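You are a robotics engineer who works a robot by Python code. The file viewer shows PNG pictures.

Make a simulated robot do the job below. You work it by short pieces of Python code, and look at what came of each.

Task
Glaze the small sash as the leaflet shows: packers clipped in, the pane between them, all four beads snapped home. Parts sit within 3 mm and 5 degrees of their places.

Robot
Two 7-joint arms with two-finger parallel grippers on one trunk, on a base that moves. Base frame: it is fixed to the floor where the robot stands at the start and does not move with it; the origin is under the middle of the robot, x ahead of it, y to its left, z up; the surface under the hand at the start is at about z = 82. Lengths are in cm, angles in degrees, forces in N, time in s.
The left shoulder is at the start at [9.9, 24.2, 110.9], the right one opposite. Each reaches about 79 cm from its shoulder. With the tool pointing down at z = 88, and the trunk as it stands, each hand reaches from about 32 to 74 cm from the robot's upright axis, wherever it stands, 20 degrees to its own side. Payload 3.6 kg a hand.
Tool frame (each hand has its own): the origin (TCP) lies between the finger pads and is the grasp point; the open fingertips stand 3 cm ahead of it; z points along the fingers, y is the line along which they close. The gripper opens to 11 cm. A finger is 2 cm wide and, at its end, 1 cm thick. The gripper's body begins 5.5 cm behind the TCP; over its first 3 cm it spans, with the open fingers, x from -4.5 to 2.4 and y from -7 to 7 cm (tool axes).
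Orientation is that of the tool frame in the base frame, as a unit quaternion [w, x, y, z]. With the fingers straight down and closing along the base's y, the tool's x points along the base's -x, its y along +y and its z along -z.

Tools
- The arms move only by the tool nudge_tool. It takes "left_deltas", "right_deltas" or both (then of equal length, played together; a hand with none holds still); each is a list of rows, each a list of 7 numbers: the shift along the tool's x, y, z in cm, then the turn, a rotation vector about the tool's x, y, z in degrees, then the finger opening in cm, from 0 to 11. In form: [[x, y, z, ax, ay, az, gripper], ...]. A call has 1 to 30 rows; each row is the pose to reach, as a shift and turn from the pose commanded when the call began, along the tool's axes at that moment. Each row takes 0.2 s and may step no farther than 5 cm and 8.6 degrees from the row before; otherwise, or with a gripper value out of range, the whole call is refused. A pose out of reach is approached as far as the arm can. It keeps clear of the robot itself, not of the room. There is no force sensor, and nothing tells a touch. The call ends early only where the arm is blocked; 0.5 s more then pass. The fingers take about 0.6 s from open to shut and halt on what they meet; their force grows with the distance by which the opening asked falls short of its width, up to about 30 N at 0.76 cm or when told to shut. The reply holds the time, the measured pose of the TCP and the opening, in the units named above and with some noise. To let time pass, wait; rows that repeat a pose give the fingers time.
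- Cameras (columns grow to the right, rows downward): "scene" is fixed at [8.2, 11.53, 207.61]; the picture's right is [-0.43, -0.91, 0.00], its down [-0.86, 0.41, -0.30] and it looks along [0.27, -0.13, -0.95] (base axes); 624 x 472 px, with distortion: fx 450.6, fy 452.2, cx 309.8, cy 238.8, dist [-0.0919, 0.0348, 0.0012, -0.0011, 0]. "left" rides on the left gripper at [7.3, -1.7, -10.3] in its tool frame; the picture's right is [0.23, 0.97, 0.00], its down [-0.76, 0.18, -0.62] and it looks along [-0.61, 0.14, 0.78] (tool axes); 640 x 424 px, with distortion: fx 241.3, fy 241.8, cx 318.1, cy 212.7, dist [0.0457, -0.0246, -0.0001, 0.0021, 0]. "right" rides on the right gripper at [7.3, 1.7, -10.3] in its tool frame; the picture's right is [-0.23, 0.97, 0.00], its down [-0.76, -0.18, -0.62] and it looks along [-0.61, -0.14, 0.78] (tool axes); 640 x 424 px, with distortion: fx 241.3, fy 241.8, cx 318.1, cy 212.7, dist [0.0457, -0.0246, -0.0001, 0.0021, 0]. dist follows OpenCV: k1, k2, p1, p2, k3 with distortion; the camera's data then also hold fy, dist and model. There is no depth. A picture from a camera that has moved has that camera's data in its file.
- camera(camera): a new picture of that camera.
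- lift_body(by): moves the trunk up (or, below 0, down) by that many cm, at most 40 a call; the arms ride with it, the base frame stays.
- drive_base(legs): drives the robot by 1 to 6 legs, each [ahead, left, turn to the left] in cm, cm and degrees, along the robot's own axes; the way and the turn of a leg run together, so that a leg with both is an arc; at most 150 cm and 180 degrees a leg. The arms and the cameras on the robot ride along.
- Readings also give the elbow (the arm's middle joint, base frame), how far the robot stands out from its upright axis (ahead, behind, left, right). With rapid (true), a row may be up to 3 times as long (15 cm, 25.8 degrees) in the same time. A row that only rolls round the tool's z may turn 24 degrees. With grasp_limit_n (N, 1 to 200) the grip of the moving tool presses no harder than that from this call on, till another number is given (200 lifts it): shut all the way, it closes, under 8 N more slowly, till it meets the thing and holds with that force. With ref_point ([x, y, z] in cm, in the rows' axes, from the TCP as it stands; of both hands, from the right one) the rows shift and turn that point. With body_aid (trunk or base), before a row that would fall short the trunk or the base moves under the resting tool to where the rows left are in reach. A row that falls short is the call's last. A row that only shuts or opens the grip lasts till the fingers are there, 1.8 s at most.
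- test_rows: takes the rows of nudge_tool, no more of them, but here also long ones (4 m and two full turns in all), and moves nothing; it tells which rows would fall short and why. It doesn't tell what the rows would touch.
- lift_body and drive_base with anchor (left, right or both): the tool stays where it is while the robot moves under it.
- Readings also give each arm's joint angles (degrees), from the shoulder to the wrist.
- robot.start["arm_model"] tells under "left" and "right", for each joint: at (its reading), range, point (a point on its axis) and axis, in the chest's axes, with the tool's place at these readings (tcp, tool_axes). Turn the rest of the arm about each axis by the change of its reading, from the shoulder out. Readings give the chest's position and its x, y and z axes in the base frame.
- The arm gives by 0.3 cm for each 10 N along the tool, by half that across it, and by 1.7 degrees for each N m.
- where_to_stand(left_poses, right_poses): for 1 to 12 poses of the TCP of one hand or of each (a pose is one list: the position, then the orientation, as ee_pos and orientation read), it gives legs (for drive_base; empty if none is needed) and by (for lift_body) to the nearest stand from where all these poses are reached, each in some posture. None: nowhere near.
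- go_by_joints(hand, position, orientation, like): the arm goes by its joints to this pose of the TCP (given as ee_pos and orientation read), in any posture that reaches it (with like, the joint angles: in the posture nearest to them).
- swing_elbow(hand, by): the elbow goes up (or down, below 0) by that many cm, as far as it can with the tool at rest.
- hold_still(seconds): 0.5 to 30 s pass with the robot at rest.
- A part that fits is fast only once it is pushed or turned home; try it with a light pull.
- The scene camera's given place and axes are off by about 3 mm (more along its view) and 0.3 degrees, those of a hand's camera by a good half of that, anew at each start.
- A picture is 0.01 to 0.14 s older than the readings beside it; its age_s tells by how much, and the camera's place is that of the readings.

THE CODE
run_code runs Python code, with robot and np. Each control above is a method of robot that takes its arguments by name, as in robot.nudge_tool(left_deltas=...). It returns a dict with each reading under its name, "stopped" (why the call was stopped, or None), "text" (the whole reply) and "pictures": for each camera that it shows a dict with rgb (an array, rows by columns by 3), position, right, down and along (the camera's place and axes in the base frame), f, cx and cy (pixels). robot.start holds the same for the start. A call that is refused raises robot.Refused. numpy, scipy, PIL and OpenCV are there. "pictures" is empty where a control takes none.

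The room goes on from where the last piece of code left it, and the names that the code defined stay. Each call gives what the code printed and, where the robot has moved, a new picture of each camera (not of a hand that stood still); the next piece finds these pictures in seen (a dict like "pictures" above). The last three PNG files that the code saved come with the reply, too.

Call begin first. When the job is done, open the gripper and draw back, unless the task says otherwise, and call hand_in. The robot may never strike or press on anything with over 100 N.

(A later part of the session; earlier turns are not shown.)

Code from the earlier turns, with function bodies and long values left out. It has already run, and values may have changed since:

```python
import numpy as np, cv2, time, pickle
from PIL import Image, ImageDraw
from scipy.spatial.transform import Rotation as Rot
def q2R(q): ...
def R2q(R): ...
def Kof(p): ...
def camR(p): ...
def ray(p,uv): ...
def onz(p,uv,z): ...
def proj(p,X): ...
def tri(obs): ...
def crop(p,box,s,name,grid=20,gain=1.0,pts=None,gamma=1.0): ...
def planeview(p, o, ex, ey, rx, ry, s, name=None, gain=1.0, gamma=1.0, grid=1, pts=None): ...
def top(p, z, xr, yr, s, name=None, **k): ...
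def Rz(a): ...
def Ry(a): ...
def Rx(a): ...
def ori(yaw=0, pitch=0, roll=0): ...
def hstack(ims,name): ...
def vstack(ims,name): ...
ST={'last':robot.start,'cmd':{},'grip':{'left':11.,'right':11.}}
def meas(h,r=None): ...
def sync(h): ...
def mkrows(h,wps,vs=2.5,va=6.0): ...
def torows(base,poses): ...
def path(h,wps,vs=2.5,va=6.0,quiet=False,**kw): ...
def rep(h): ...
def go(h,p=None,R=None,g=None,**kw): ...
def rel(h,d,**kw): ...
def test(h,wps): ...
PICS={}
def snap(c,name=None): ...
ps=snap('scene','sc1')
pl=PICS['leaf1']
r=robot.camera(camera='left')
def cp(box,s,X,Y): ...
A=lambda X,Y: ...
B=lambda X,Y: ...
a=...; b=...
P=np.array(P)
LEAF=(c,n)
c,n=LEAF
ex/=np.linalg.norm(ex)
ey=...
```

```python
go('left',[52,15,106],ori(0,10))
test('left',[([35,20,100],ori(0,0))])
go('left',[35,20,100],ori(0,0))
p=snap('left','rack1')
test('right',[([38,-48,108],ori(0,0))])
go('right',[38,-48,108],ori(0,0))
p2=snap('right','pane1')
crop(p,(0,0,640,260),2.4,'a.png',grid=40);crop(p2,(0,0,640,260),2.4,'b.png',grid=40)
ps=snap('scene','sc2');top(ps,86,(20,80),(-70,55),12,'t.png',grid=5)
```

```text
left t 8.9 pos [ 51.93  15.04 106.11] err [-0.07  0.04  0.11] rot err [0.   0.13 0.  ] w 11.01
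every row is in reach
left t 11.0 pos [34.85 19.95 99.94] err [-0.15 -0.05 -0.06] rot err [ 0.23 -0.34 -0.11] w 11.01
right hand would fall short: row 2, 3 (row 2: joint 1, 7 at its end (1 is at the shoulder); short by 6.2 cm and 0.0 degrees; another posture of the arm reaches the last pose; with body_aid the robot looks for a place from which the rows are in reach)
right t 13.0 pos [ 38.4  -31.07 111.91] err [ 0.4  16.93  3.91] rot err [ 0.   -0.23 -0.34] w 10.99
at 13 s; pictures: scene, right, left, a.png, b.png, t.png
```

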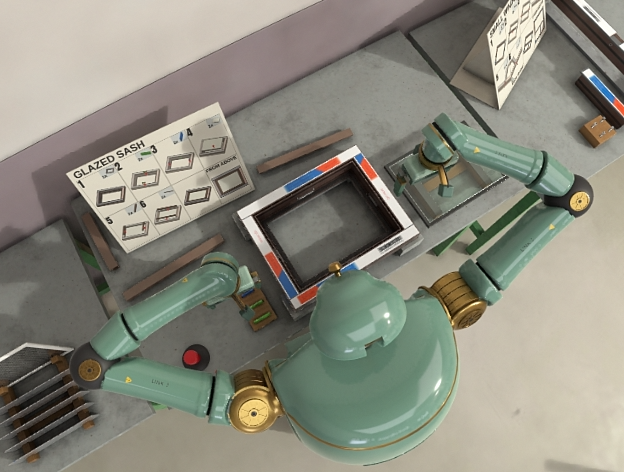

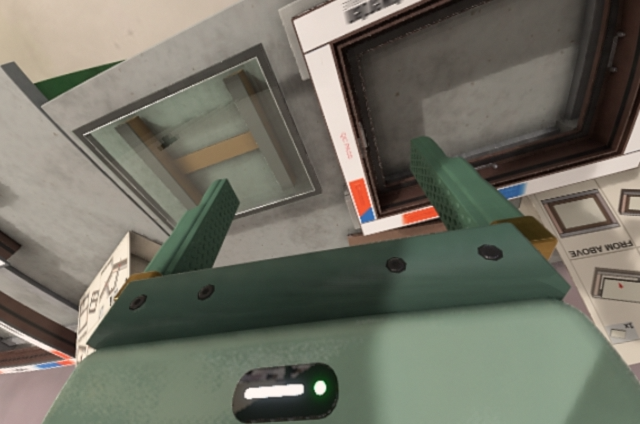

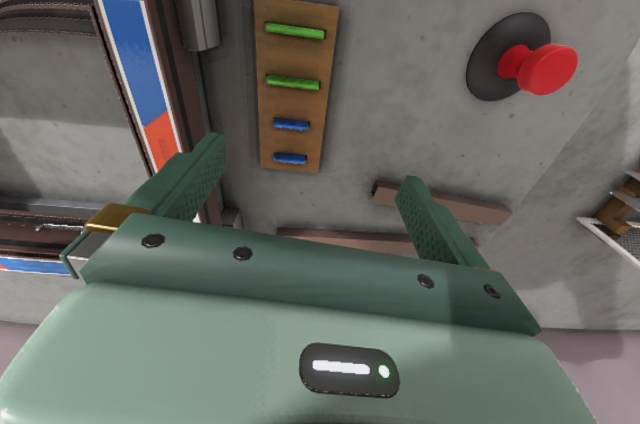

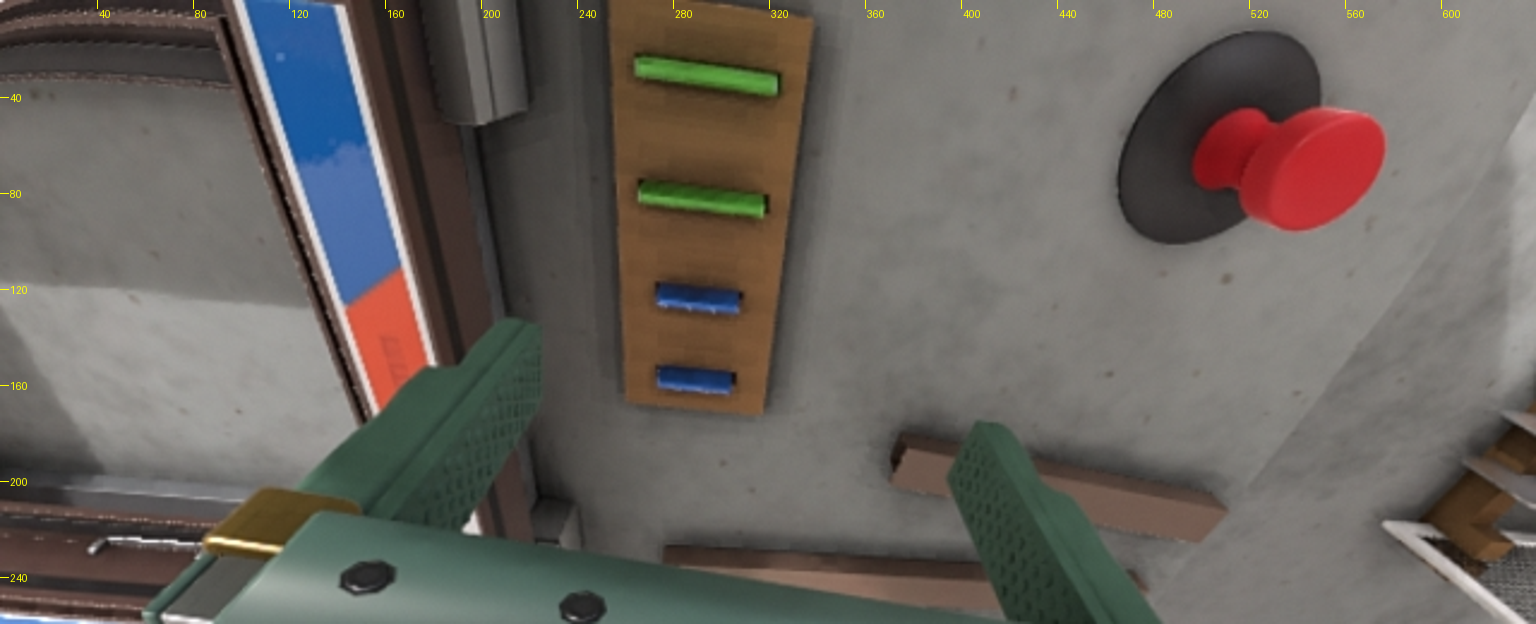

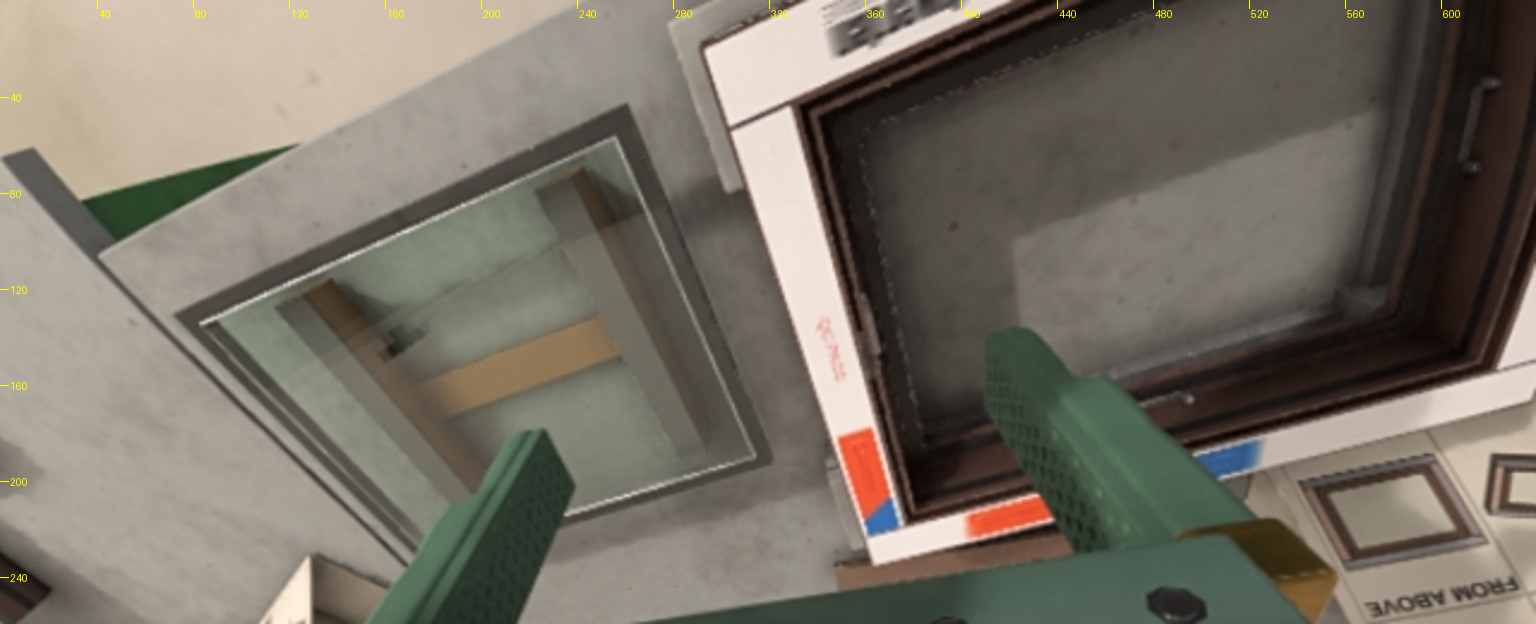

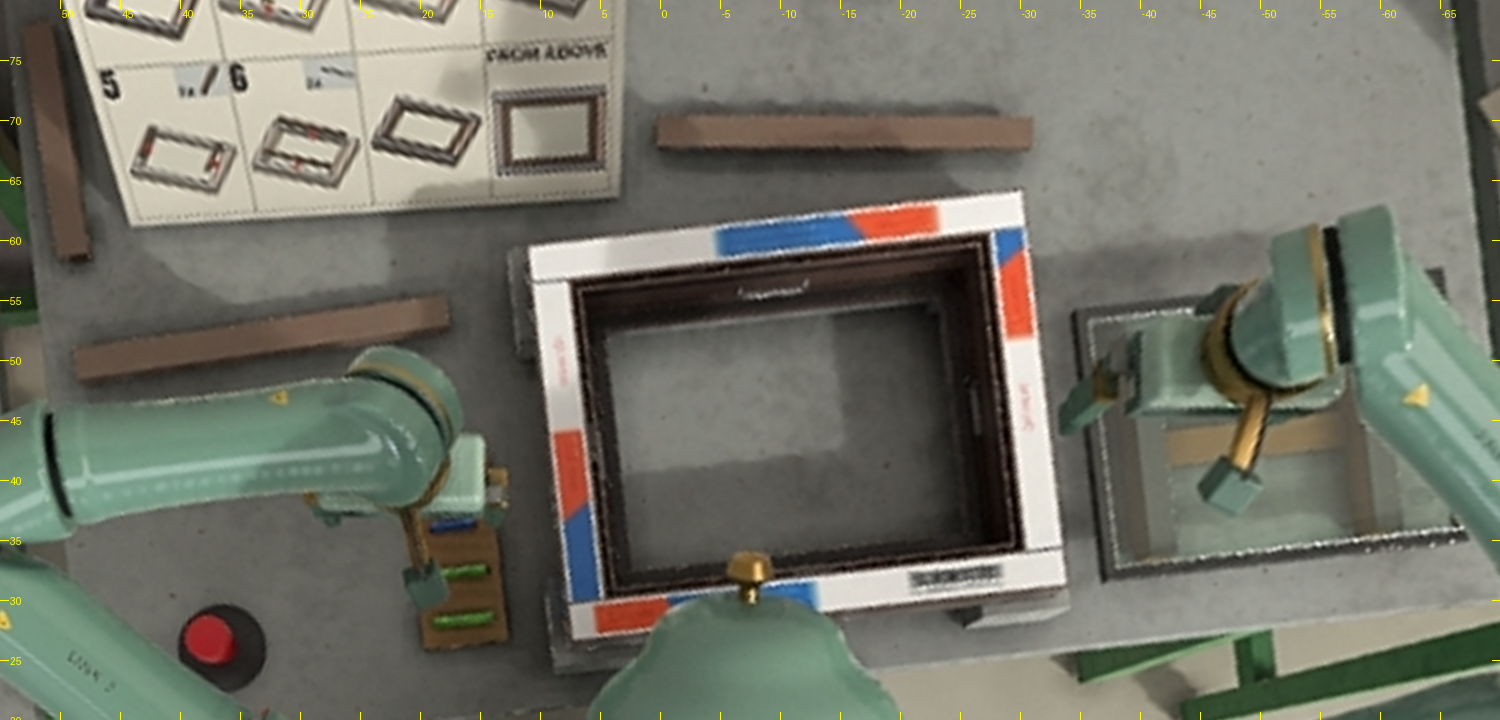

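```python
print(ST['last']['text']); print(ST['last'].keys())
import inspect
print([a for a in dir(robot) if not a.startswith('_')])
```

```text
time_s: 13.0
left_ee_pos: [34.98, 19.97, 99.98]
left_orientation: [0.002, 0.001, 1.0, 0.002]
left_width: 11.01
left_joint angles: [130.3, 54.9, -100.1, 139.1, 142.6, -105.1, 115.3]
left_elbow: [28.05, 47.93, 119.76]
right_ee_pos: [38.4, -31.07, 111.91]
right_orientation: [0.002, 0.003, 1.0, 0.0]
right_width: 10.99
right_joint angles: [169.1, 63.0, -127.2, 119.3, -97.6, 122.0, -172.3]
right_elbow: [18.0, -50.71, 124.95]
right hand out of reach, approached as far as the arm can: row 8 (row 8: joint 1, 7 at its end (1 is at the shoulder); short by 2.5 cm and 0.0 degrees)
right joints allow a turn about the tool's z of: [350.0, 0.0]
trunk travel left (down, up): [-22.6, 53.7]
robot x, y, heading: [0.02, 0.2, 0.2]
stands out: [43.7, 27.5, 54.6, 58.4]
chest position: [8.12, 0.03, 111.24]
chest axes: [[0.9749, 0.0, -0.2226], [0.0001, 1.0, 0.0001], [0.2226, -0.0001, 0.9749]]
dict_keys(['stopped', 'text', 'time_s', 'left_ee_pos', 'left_orientation', 'left_width', 'left_joint angles', 'left_elbow', 'right_ee_pos', 'right_orientation', 'right_width', 'right_joint angles', 'right_elbow', 'right hand out of reach, approached as far as the arm can', "right joints allow a turn about the tool's z of", 'trunk travel left (down, up)', 'robot x, y, heading', 'stands out', 'chest position', 'chest axes', 'pictures'])
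['Refused', 'start']
at 13 s; pictures: none, as the robot has not moved
```

```python
lib3=r'''
AM=robot.start['arm_model']
def chest(r=None):
    r=r or ST['last']; A=np.array(r['chest axes']).T; u,s,vt=np.linalg.svd(A)
    return np.array(r['chest position'],float),u@vt
def fk(h,q,ch=None,full=False):
    m=AM[h]; cp_,cR=ch or chest()
    R=np.eye(3);t=np.zeros(3);pts=[];axs=[]
    for i in range(7):
        a=np.array(m['axis'][i]);a=a/np.linalg.norm(a);p=np.array(m['point'][i])
        pts.append(cp_+cR@(R@p+t));axs.append(cR@R@a)
        Ri=cv2.Rodrigues(a*np.radians(q[i]-m['at'][i]))[0]
        t=t+R@(p-Ri@p);R=R@Ri
    T=np.array(m['tool_axes']).T
    P=cp_+cR@(R@np.array(m['tcp'])+t);RR=cR@R@T
    return (P,RR,np.array(pts),np.array(axs)) if full else (P,RR)
def ik(h,p,R,q0,ch=None,it=60,center=0.0):
    q=np.array(q0,float);rg=np.array(AM[h]['range']);mid=rg.mean(1);half=(rg[:,1]-rg[:,0])/2
    for k in range(it):
        P,RR,pts,axs=fk(h,q,ch,True)
        e=np.r_[np.array(p)-P,20*Rot.from_matrix(R@RR.T).as_rotvec()]
        J=np.r_[np.cross(axs,P-pts).T,20*axs.T]
        Ji=J.T@np.linalg.inv(J@J.T+1.0*np.eye(6))
        dq=np.degrees(Ji@e)
        if center and k<it-8:
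            g=-((q-mid)/half)**7*center; dq+=(np.eye(7)-np.linalg.pinv(J)@J)@g
        m=np.abs(dq).max()
        if m>15: dq*=15/m
        q=np.clip(q+dq,rg[:,0],rg[:,1])
        if not center and np.linalg.norm(e)<0.02: break
    P,RR,pts,axs=fk(h,q,ch,True)
    err=np.linalg.norm(np.r_[np.array(p)-P,20*Rot.from_matrix(R@RR.T).as_rotvec()])
    return q,err,np.minimum(q-rg[:,0],rg[:,1]-q).min(),pts[3]
def iks(h,p,R,ch=None,n=30):
    rg=np.array(AM[h]['range']);out=[];rs=np.random.RandomState(0)
    for i in range(n):
        q0=rs.uniform(rg[:,0],rg[:,1]);q0[:4]=np.array([120,45,-90,100])+rs.uniform(-40,40,4)
        q,e,m,el=ik(h,p,R,q0,ch,center=15)
        if e<0.2 and not any(np.abs(q-o[0]).max()<12 for o in out): out.append((q,m,el))
    out.sort(key=lambda o:-o[1])
    for o in out: print(np.round(o[0]),'margin %.0f'%o[1],'elbow',o[2])
    return out
def path(h,wps,vs=2.5,va=6.0,quiet=False,**kw):
    poses=mkrows(h,wps,vs,va)
    for i in range(0,len(poses),28):
        ch=poses[i:i+28]
        r=robot.nudge_tool(**{h+'_deltas':torows(ST['cmd'][h],ch)},**kw)
        ST['last']=r; ST['cmd'][h]=(ch[-1][0],ch[-1][1]); ST['grip'][h]=ch[-1][2]
        extra=[k for k in r if k not in KNOWN]
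        for k in extra: print('NOTE',k,':',r[k])
        if r['stopped'] or any('reach' in k for k in extra):
            print('STOPPED',r['stopped']); rep(h); sync(h); raise RuntimeError('stopped')
    if not quiet: rep(h)
    return r
KNOWN=set(robot.start.keys())|{"right joints allow a turn about the tool's z of","left joints allow a turn about the tool's z of"}
def joints(h): return np.array(ST['last'][h+'_joint angles'])
def gbj(h,p,R,like=None):
    kw={} if like is None else {'like':[float(v) for v in like]}
    r=robot.go_by_joints(hand=h,position=[float(v) for v in p],orientation=[float(v) for v in R2q(R)],**kw)
    ST['last']=r; ST['cmd'][h]=(np.array(p,float),R)
    for k in r:
        if k not in KNOWN: print('NOTE',k,':',r[k])
    if r['stopped']: print('STOPPED',r['stopped']); sync(h); raise RuntimeError('stopped')
    rep(h); print(joints(h)); return r
def hold(s=0.5):
    r=robot.hold_still(seconds=s); ST['last']=r; return r
def snap(c,name=None):
    r=robot.camera(camera=c); p=r['pictures'][c]; p['cam']=c
    if c!='scene':
        R=camR(p)@CAMR[c].T; p['tcp']=(p['position']-R@CAMP[c],R); p['w']=ST['last'][c+'_width']; p['cmd']=ST['cmd'][c]
    if name: PICS[name]=p
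    return p
CAMR={};CAMP={}
for h in('left','right'):
    P_,R_=meas(h,robot.start); p_=robot.start['pictures'][h]
    CAMR[h]=R_.T@camR(p_); CAMP[h]=R_.T@(p_['position']-P_)
'''
open('lib3.py','w').write(lib3); exec(lib3)
print(CAMR,CAMP)
for h in('left','right'): print(fk(h,joints(h))[0],meas(h)[0])
sync('right')
for yaw in (0,90,180,-90):
    print('yaw',yaw); iks('right',[44,-50,96],ori(yaw+5))
    print('  frame'); iks('right',[44,-12,96],ori(yaw+5))
```

```text
{'left': array([[ 0.23, -0.76, -0.61],
       [ 0.97,  0.18,  0.14],
       [-0.  , -0.62,  0.78]]), 'right': array([[-0.23, -0.76, -0.61],
       [ 0.97, -0.18, -0.14],
       [-0.  , -0.62,  0.78]])} {'left': array([  7.26,  -1.67, -10.45]), 'right': array([  7.25,   1.72, -10.21])}
[ 34.94  20.   100.01] [34.98 19.97 99.98]
[ 38.4  -30.98 111.95] [ 38.4  -31.07 111.91]
yaw 0
[ 110.   85.  -90.  100.  132. -119.   51.] margin 32 elbow [ 15.69 -54.96 111.54]
[  73.   83.  -50.  100.  133. -126.   55.] margin 31 elbow [ 15.99 -54.89 109.56]
[ 107.   85.  -87.  100. -129.  120.  150.] margin 22 elbow [ 15.71 -54.96 111.38]
[ 103.  -10.   83.  100.  -50. -120.  -54.] margin 13 elbow [ 41.21 -21.43 111.29]
[108. -11.  88. 100.  48. 113.  48.] margin 12 elbow [ 41.08 -21.24 113.51]
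  frame
[ 123.   34. -105.  117. -106.   96. -135.] margin 27 elbow [ 35.97 -39.47 119.36]
[ 117.   35.  -98.  117.  132. -103.  107.] margin 27 elbow [ 36.4  -39.86 117.03]
yaw 90
[ 112.   85.  -93.  100. -128.  119.   60.] margin 36 elbow [ 15.68 -54.96 111.64]
[ 106.   85.  -85.  100.  133. -120.  -38.] margin 31 elbow [ 15.72 -54.96 111.33]
[  92.   85.  -71.  100.  133. -122.  -37.] margin 31 elbow [ 15.8  -54.95 110.7 ]
[  75.   84.  -52.  100.  133. -126.  -35.] margin 31 elbow [ 15.97 -54.89 109.69]
[  97.   -9.   76.  100.  -38. -131. -137.] margin 14 elbow [ 41.15 -22.03 108.12]
[108. -11.  88. 100.  48. 113. -42.] margin 12 elbow [ 41.08 -21.24 113.61]
  frame
[ 117.   35.  -98.  117. -111.  102.  134.] margin 27 elbow [ 36.37 -39.85 117.15]
[ 116.   36.  -97.  117.  132. -104.   18.] margin 27 elbow [ 36.48 -39.92 116.48]
[ 129.   33. -112.  117.  -99.   89.  137.] margin 27 elbow [ 35.39 -38.75 121.96]
yaw 180
[ 114.   85.  -94.  100. -128.  119.  -30.] margin 36 elbow [ 15.68 -54.96 111.69]
[  99.   85.  -78.  100. -130.  121.  -31.] margin 34 elbow [ 15.77 -54.95 111.01]
[ 105.   85.  -85.  100.  133. -120. -128.] margin 31 elbow [ 15.72 -54.96 111.32]
[ -13.  101.   25.  100.  133. -106. -137.] margin 31 elbow [ 15.44 -54.59 115.92]
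[  68.   83.  -44.  100.  133. -128. -124.] margin 31 elbow [ 16.08 -54.85 109.13]
[ 116.  -10.   97.  100.   47.  100. -124.] margin 13 elbow [ 40.43 -21.41 117.8 ]
[ 107.  -11.   87.  100.  -57. -114.  123.] margin 12 elbow [ 41.12 -21.26 113.11]
  frame
[ 121.   35. -102.  117. -108.   98.   45.] margin 27 elbow [ 36.13 -39.63 118.53]
[ 113.   36.  -93.  117.  133. -108.  -70.] margin 27 elbow [ 36.66 -40.   115.3 ]
yaw -90
[ 115.   85.  -96.  100. -128.  119. -119.] margin 36 elbow [ 15.67 -54.96 111.75]
[  88.   84.  -66.  100. -132.  123. -122.] margin 32 elbow [ 15.84 -54.94 110.48]
[ 114.   85.  -94.  100.  132. -119.  141.] margin 31 elbow [ 15.68 -54.96 111.69]
[  97.   85.  -76.  100.  133. -121.  143.] margin 29 elbow [ 15.78 -54.95 110.92]
[ 103.  -10.   83.  100.  -51. -120.   35.] margin 13 elbow [ 41.21 -21.4  111.47]
  frame
[ 120.   35. -102.  117. -108.   98.  -45.] margin 27 elbow [ 36.15 -39.64 118.45]
[  99.   35.  -77.  117.  136. -126. -148.] margin 24 elbow [ 37.24 -39.58 109.43]
[ 148.   21. -136.  117.  141.  -63.  169.] margin 3 elbow [ 32.4  -33.36 130.71]
at 13 s; pictures: none, as the robot has not moved
```

```python
go('right',[42,-12,110],ori(5,0))
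print(joints('right'))
p=snap('right','fr0')
go('right',[46,-10,100],ori(5,10))
print(joints('right'))
p2=snap('right','fr1')
crop(p,(0,0,640,260),2.4,'a.png',grid=40,gamma=0.7);crop(p2,(0,0,640,260),2.4,'b.png',grid=40,gamma=0.7)
```

```text
right t 15.1 pos [ 42.04 -12.12 110.31] err [ 0.04 -0.12  0.31] rot err [-0.12  0.11  0.16] w 10.99
[ 142.4   33.5 -101.7  111.   -90.4  108.4 -146.2]
right t 16.7 pos [ 45.84  -9.95 100.38] err [-0.16  0.05  0.38] rot err [-0.12  0.23  0.17] w 10.99
[ 130.8   31.  -106.1  116.8 -105.6   91.5 -130. ]
at 17 s; pictures: scene, right, a.png, b.png
```

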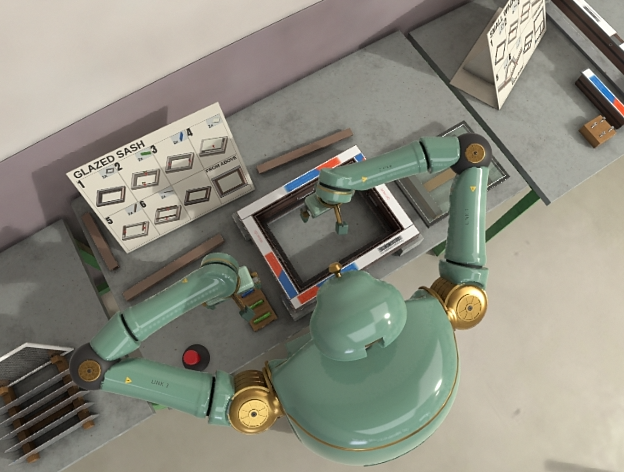

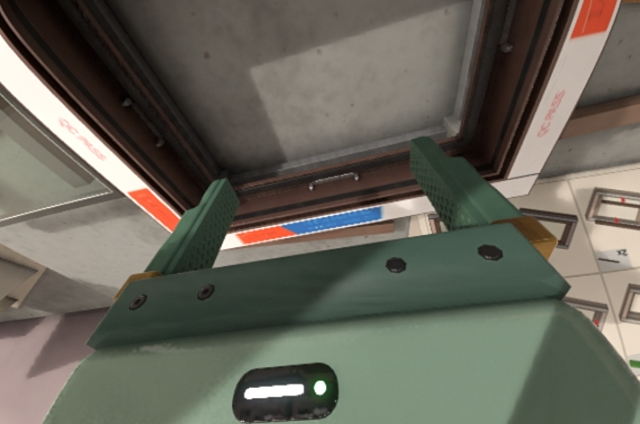

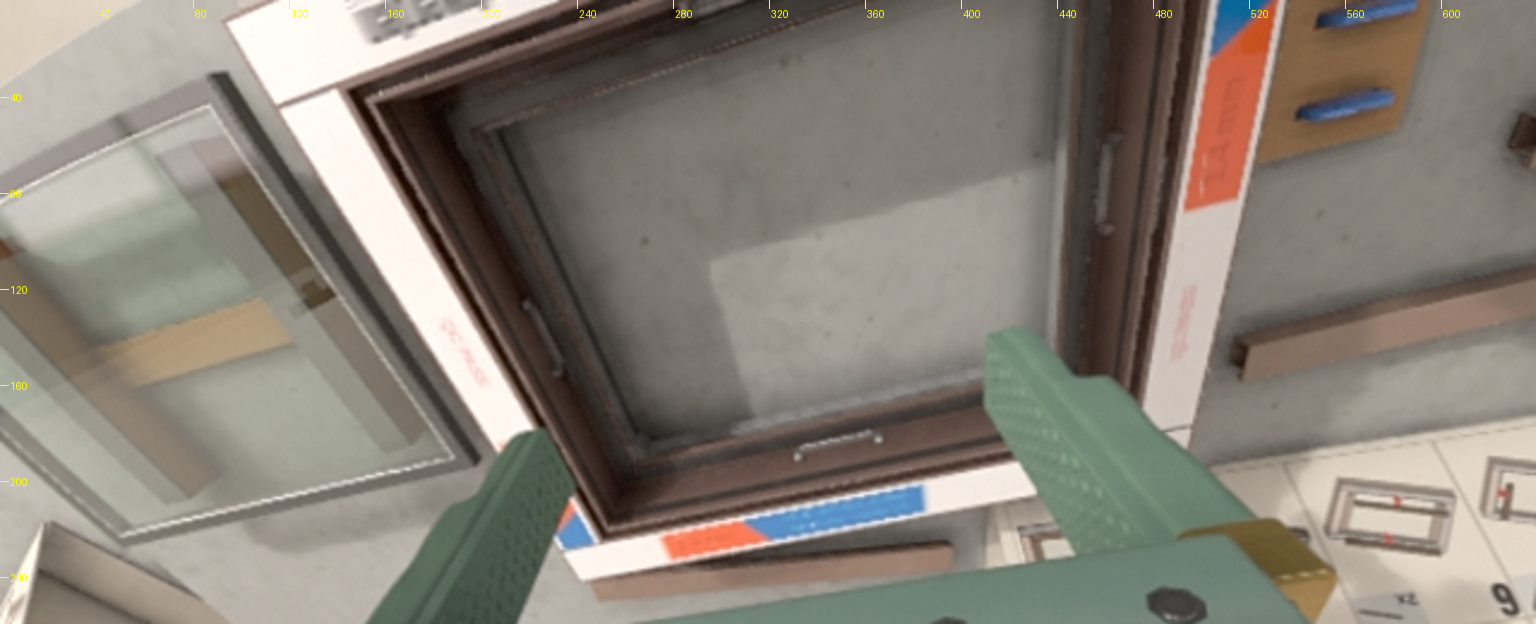

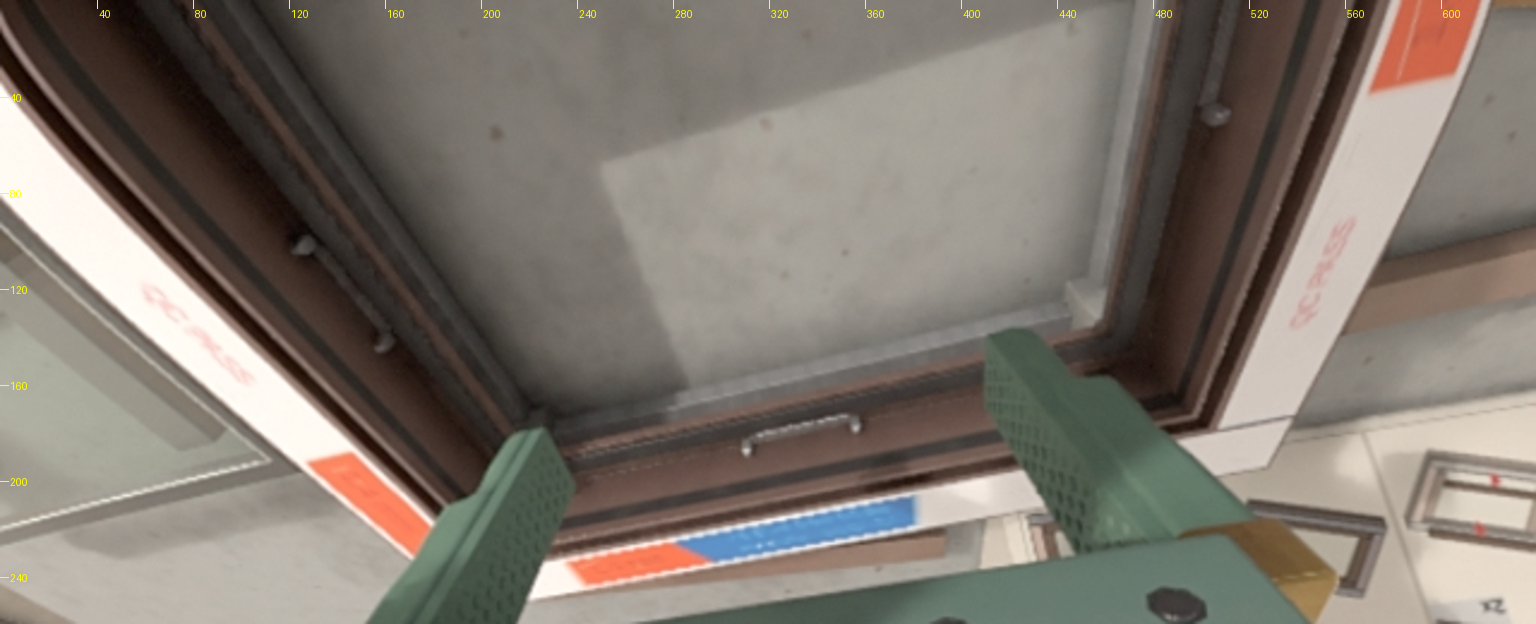

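```python
C=lambda X,Y:cp((0,0),2.4,X,Y)
f0,f1,pn=PICS['fr0'],PICS['fr1'],PICS['pane1']
for nm,obs in {
 'blue end in':[(f0,C(923,485)),(f1,C(916,496)),(pn,C(1263,439))],
 'red end in':[(f0,C(662,538)),(f1,C(566,562)),(pn,C(965,516))],
 'left red in':[(f0,C(1184,211)),(f1,C(1369,93))],
 'left red out':[(f0,C(1237,199)),(f1,C(1455,73))],
 'outer corner FL':[(f0,C(1188,444)),(f1,C(1268,466))],
 'outer NR':[(f0,C(226,21)),(pn,C(703,46))],
 'outer FR':[(f0,C(581,580)),(pn,C(874,564))],
 'far post L':[(f0,C(879,438)),(f1,C(856,426)),(pn,C(1189,399))],
 'far post R':[(f0,C(798,457)),(f1,C(747,449))],
 'right post N':[(f0,C(528,303)),(f1,C(302,244))],
 'right post F':[(f0,C(557,372)),(f1,C(382,343))],
 'left post F':[(f0,C(1106,230)),(f1,C(1216,115)),(pn,C(1471,167))],
 'left post N':[(f0,C(1114,139)),(pn,C(1491,83))],
 'table spot':[(f0,C(645,241)),(f1,C(495,132)),(pn,C(953,227))],
 'pane NL':[(f0,C(210,73)),(pn,C(627,104))],
 'pane FL':[(f0,C(462,466)),(pn,C(772,463))],
 }.items():
    print(nm,*tri(obs))
```

```text
blue end in [56.76 -4.19 91.18] [array([-0.2, -0.1]), array([0.6, 0.6]), array([-0.3, -0.3])]
red end in [ 59.16 -21.62  90.69] [array([-0.9, -0.1]), array([1.3, 0.5]), array([ 0. , -0.3])]
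left red in [43.32  7.34 90.39] [array([-0.2,  0.4]), array([ 0.4, -0.7])]
left red out [43.05  9.49 90.49] [array([ 0.1, -0.2]), array([-0.2,  0.4])]
outer corner FL [54.7   8.82 93.28] [array([-4.1,  2.3]), array([ 6.5, -2.8])]
outer NR [ 30.73 -31.81  90.72] [array([-0. , -0.1]), array([0. , 0.1])]
outer FR [ 62.41 -28.3   90.62] [array([-0. ,  0.2]), array([-0. , -0.2])]
far post L [55.7  -6.28 87.  ] [array([-0.4,  0.4]), array([ 0.6, -0. ]), array([ 0. , -0.4])]
far post R [ 56.36 -11.79  86.95] [array([-0.5, -0.2]), array([0.7, 0.2])]
right post N [ 43.68 -25.6   87.75] [array([-0.1, -0.3]), array([0.3, 0.5])]
right post F [ 48.08 -25.84  87.  ] [array([-0.3, -0.5]), array([0.6, 0.7])]
left post F [44.65  5.7  86.86] [array([-0.4,  0.1]), array([1. , 0.5]), array([-0.2, -0.3])]
left post N [40.5   5.07 87.13] [array([-0.2,  0.5]), array([ 0.2, -0.4])]
table spot [ 42.76 -19.71  81.78] [array([-0.5,  0.2]), array([0.9, 0.8]), array([ 0.2, -0.7])]
pane NL [ 31.9  -36.38  87.04] [array([0.1, 0.2]), array([-0. , -0.2])]
pane FL [ 53.36 -34.02  88.12] [array([0. , 0.4]), array([-0. , -0.3])]
at 17 s; pictures: none, as the robot has not moved
```

```python
ims=[]
for i,(pos,pit) in enumerate([([58,-9,96],0),([53,-9,95.5],15),([55,-9,95.5],35)]):
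    go('right',pos,ori(6,pit)); hold()
    p=snap('right','far%d'%i); print(p['position'],joints('right'))
    u,v=proj(p,[56,-9,87])[0].astype(int); print(u,v)
    x0=max(0,u-130);y0=max(0,v-70)
    crop(p,(x0,y0,x0+260,y0+150),6,'c%d.png'%i,grid=20,gamma=0.65)
```

```text
right t 18.4 pos [57.79 -9.22 95.99] err [-0.21 -0.22 -0.01] rot err [-0.01  0.23 -0.04] w 10.99
[ 50.47  -8.14 106.32] [ 120.8   17.3 -111.2   77.4  -98.    95.  -159.7]
316 113
right t 19.9 pos [52.96 -9.03 95.66] err [-0.04 -0.03  0.16] rot err [ 0.06 -0.19 -0.21] w 10.99
[ 43.13  -8.29 103.59] [ 124.    26.6 -110.5  105.8 -112.7   82.9 -131.6]
316 145
right t 21.7 pos [54.77 -9.02 95.47] err [-0.23 -0.02 -0.03] rot err [-0.03  0.38  0.13] w 10.99
[42.82 -8.43 99.98] [ 124.5   28.4 -114.2  115.7 -136.5   77.1 -112.3]
301 89
at 22 s; pictures: scene, right, c0.png, c1.png, c2.png
```

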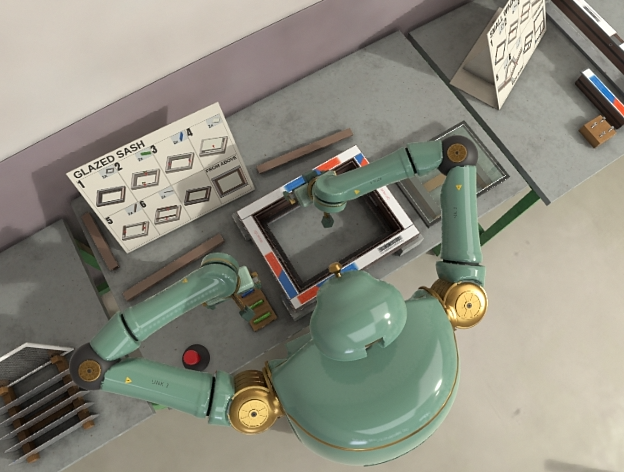

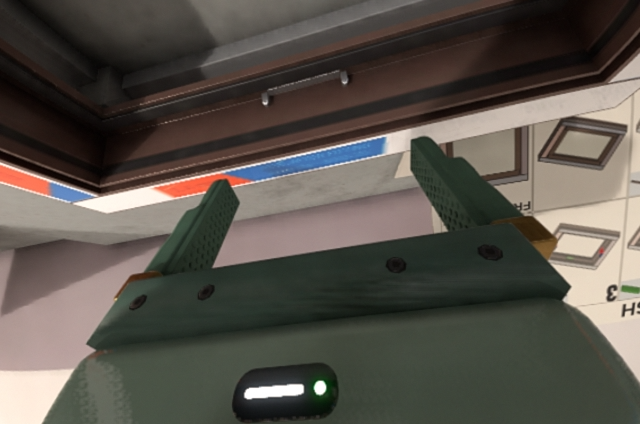

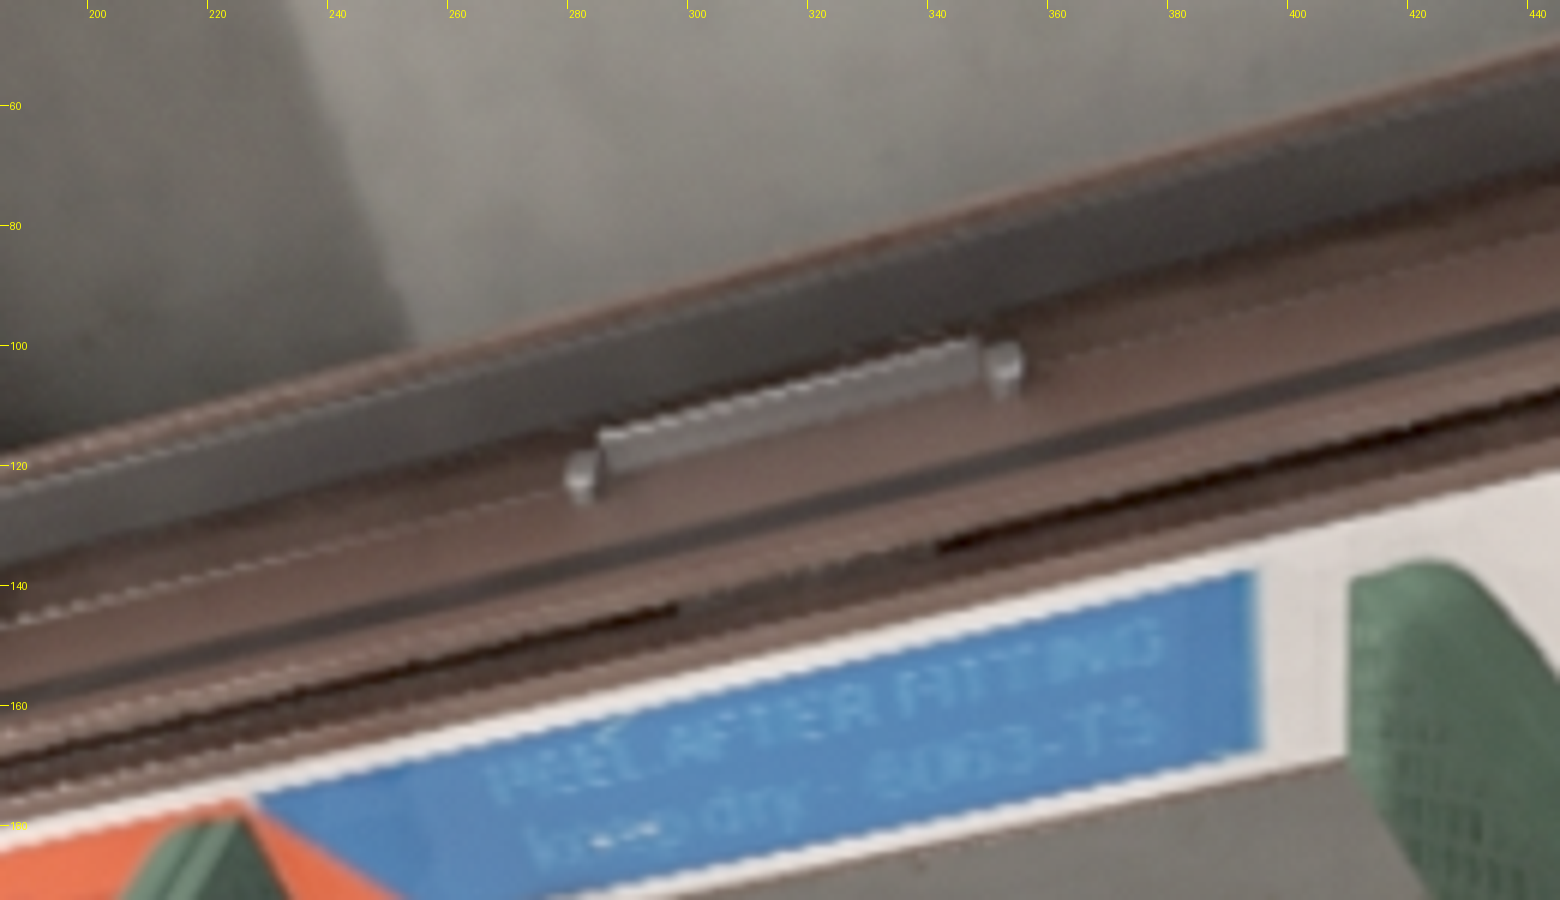

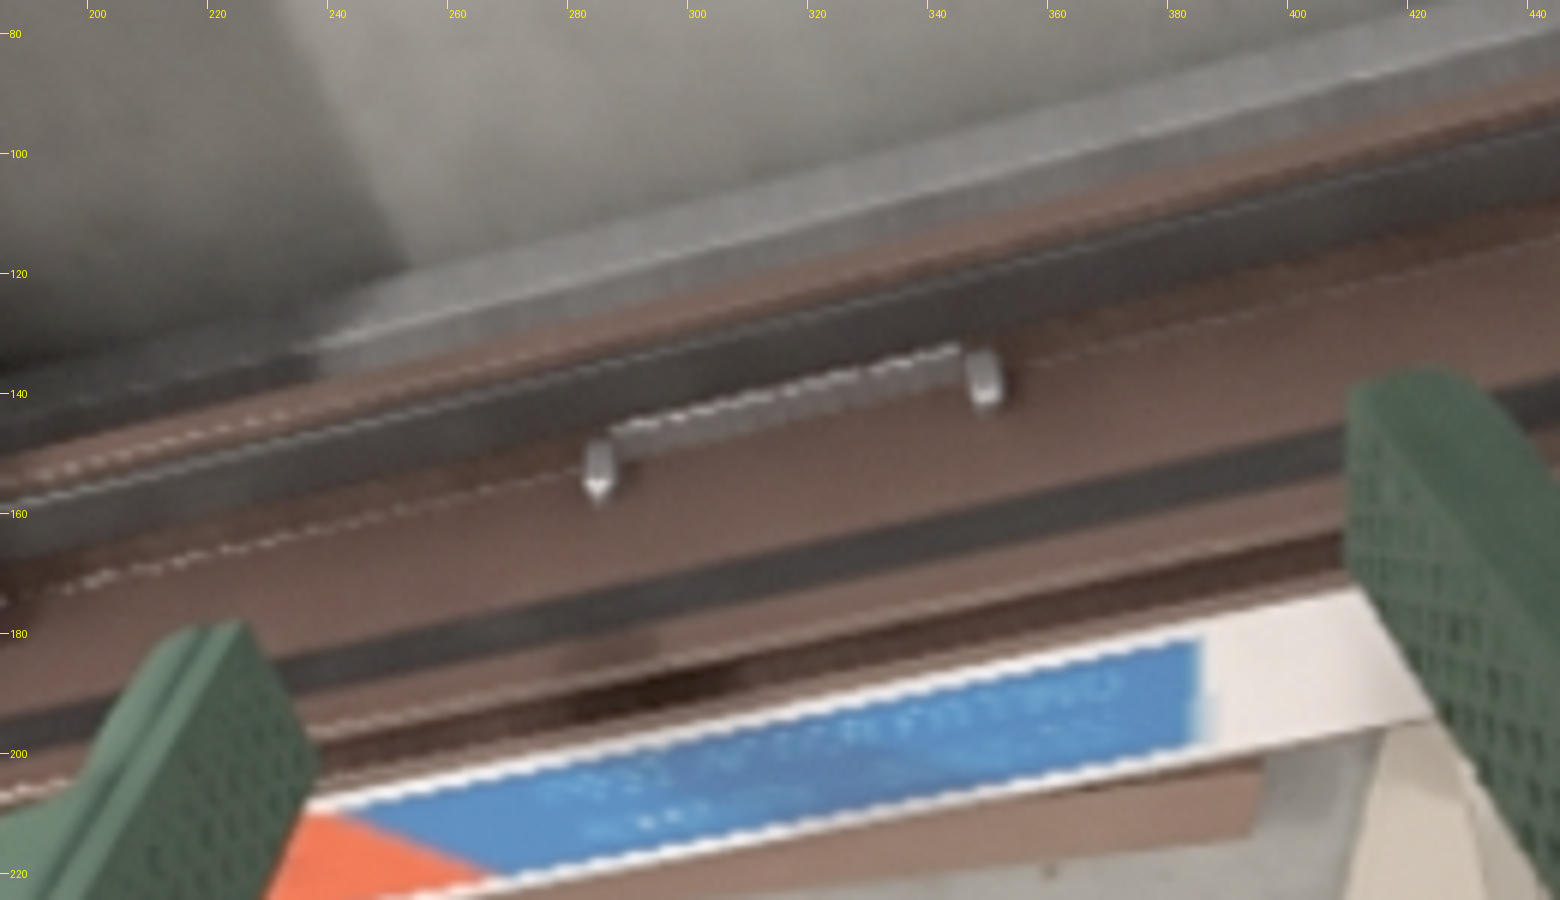

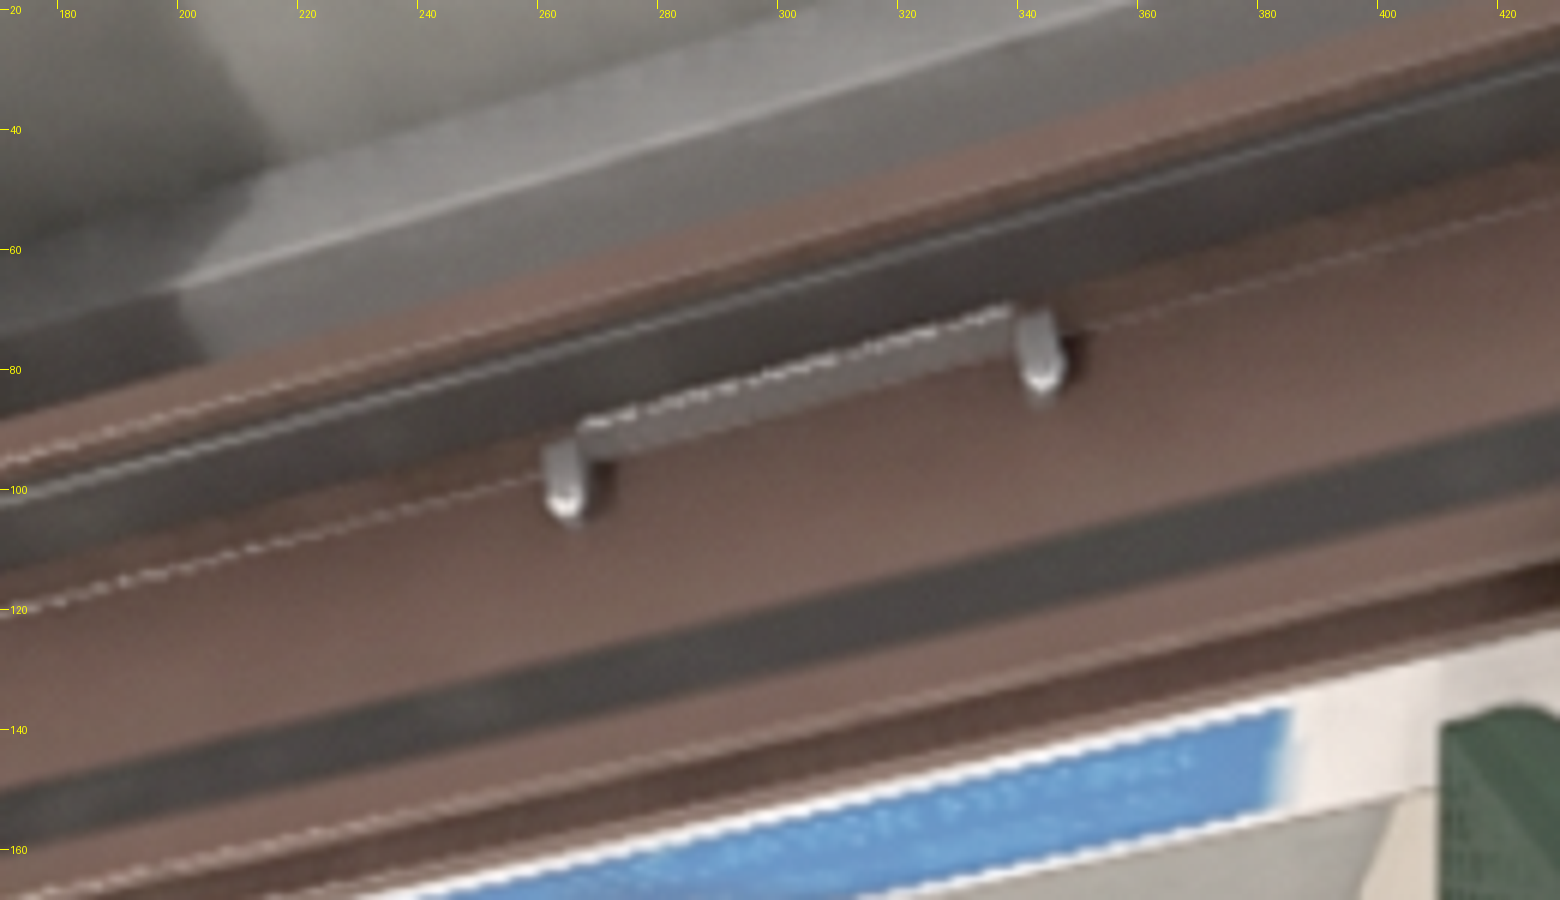

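```python
def closeup(p,X,name,w=240,h=120,s=6,gamma=0.65,rot=False,pts=None):
    u,v=proj(p,X)[0].astype(int)
    x0=int(np.clip(u-w//2,0,640-w));y0=int(np.clip(v-h//2,0,424-h))
    print(name,'box',(x0,y0))
    return crop(p,(x0,y0,x0+w,y0+h),s,name,grid=20,gamma=gamma,pts=pts)
go('right',[59.5,-9,95.5],ori(6,-12)); hold(); p=snap('right','far3'); print(p['position'],joints('right'))
closeup(p,[56,-9,87],'c0.png')
go('right',[50,-9,100],ori(6,0))
print(meas('left')[0])
test('right',[([43,-4,99],ori(96,0)),([43,7,96],ori(96,0))])
```

```text
NOTE right hand out of reach, approached as far as the arm can : row 8 (row 8: joint 7 at its end (1 is at the shoulder); short by 0.4 cm and 4.0 degrees)
STOPPED None
right t 24.7 pos [58.8  -9.02 95.58] err [-0.7  -0.02  0.08] rot err [ 0.49 -3.48  0.19] w 10.99
Traceback (most recent call last):
  File "code14", line 7, in <module>
    go('right',[59.5,-9,95.5],ori(6,-12)); hold(); p=snap('right','far3'); print(p['position'],joints('right'))
    ~~^^^^^^^^^^^^^^^^^^^^^^^^^^^^^^^^^^^
RuntimeError: stopped
at 25 s; pictures: scene, right
```

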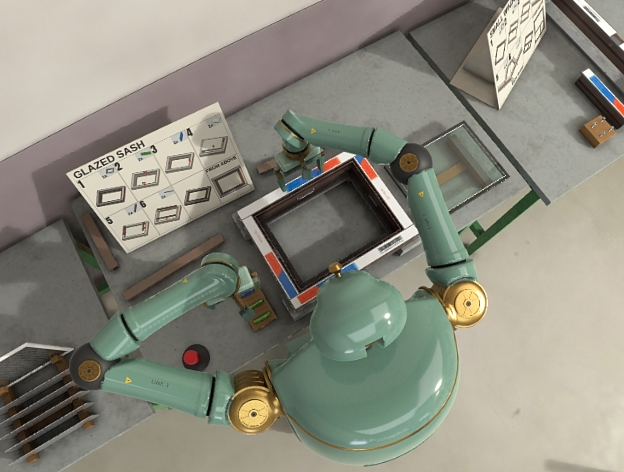

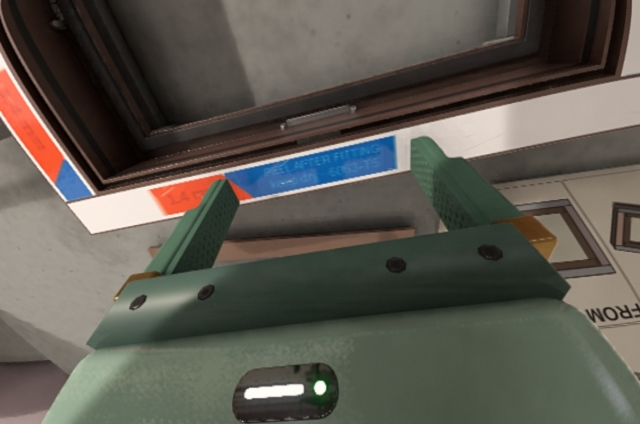

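```python
hold(); sync('right'); p=snap('right','far3'); print(p['position'],joints('right'))
closeup(p,[56,-9,87],'c0.png')
go('right',[50,-9,100],ori(6,0))
go('left',[40,36,106],ori(0,0))
test('right',[([43,-4,99],ori(96,0)),([43,7,96],ori(96,0))])
```

```text
[ 53.03  -7.97 106.75] [ 120.2   10.9 -116.2   63.9  -90.4  102.3 -172.5]
c0.png box (197, 56)
right t 26.7 pos [ 50.    -8.73 100.08] err [0.   0.27 0.08] rot err [ 0.01 -0.11 -0.16] w 10.99
left t 28.8 pos [ 39.95  36.1  106.11] err [-0.05  0.1   0.11] rot err [ 0.   -0.11 -0.11] w 11.01
right hand would fall short: row 2, 3, 4 (row 2: joint 7 at its end (1 is at the shoulder); short by 2.7 cm and 27.0 degrees; another posture of the arm reaches the last pose; with body_aid the robot looks for a place from which the rows are in reach)
at 29 s; pictures: scene, right, left, c0.png
```

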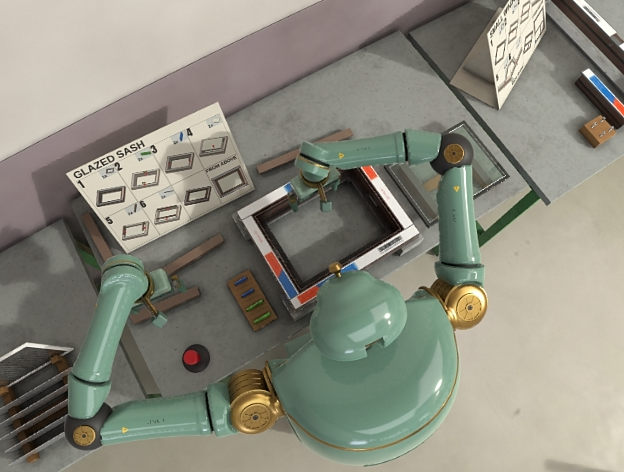

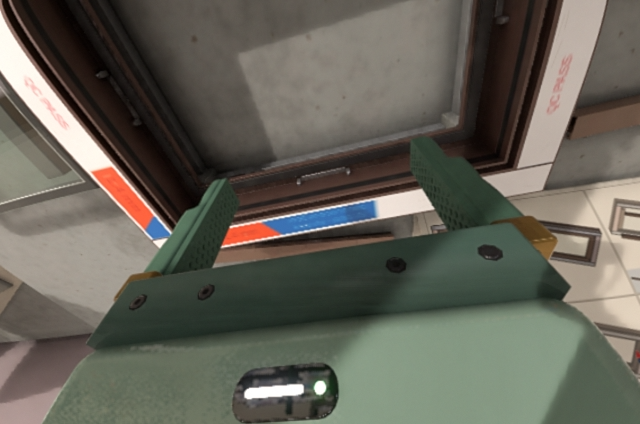

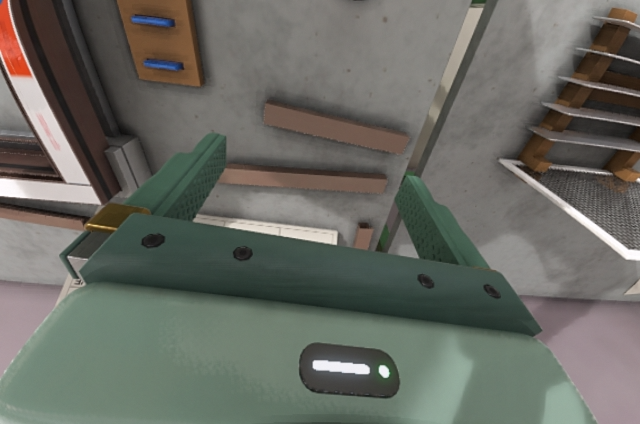

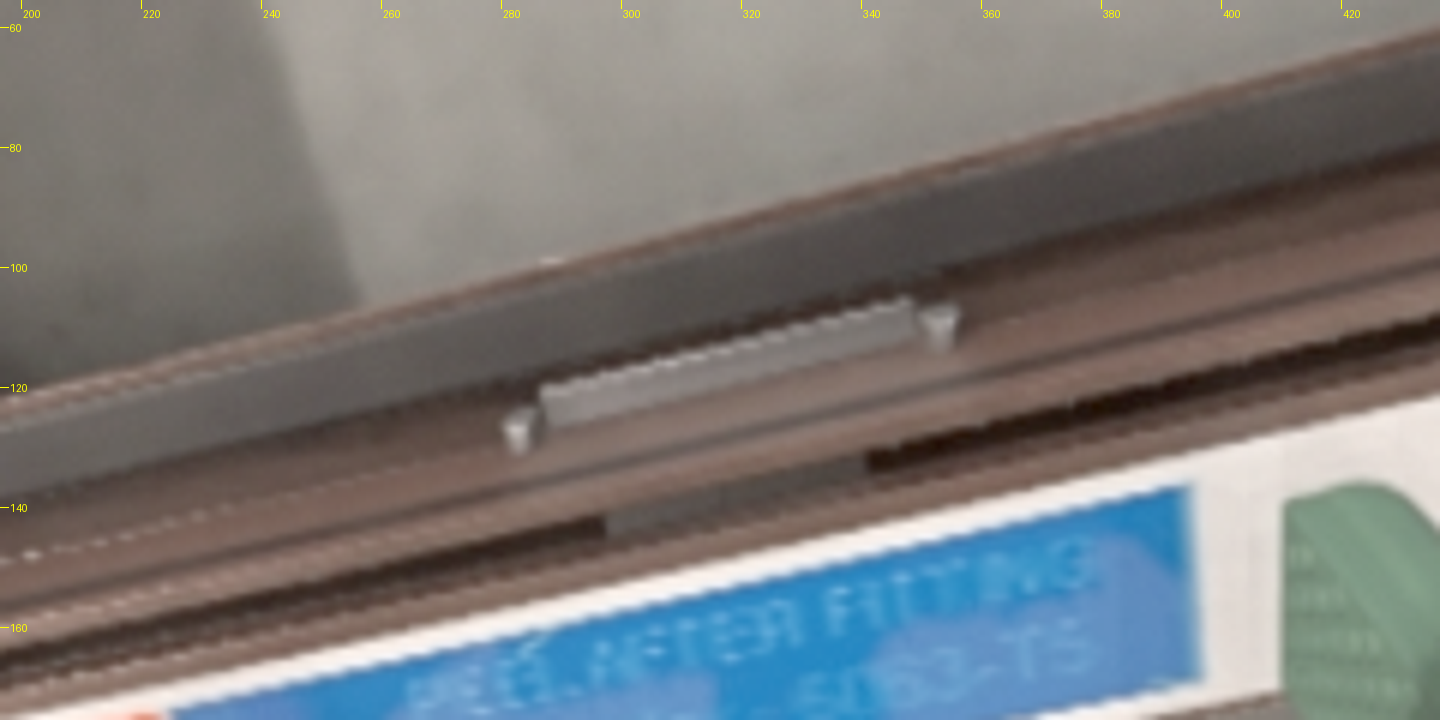

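```python
psi=6.3
def axes(psi): 
    a=np.radians(psi); return np.array([np.cos(a),np.sin(a),0]),np.array([-np.sin(a),np.cos(a),0])
eu,ev=axes(psi); ez=np.array([0,0,1.])
O=np.array([44.3,-10.3,0])
ims=[]
for k in ['far3','far0','far1','far2']:
    p=PICS[k]
    I=planeview(p,O+ez*86,ev,eu,(-7,7),(7,22),50,None,gamma=0.65)
    ims.append(I); c=p['position']-O; print(k,c@eu,c@ev,c[2])
hstack(ims[:2],'a.png');hstack(ims[2:],'b.png')
```

```text
far3 8.932960085965858 1.357948490385744 106.75
far0 6.369765207115118 1.4698949643514387 106.32
far1 -0.9423683525895536 2.126250664441435 103.59
far2 -1.2658590523334081 2.0211137671159336 99.98
at 29 s; pictures: a.png, b.png
```

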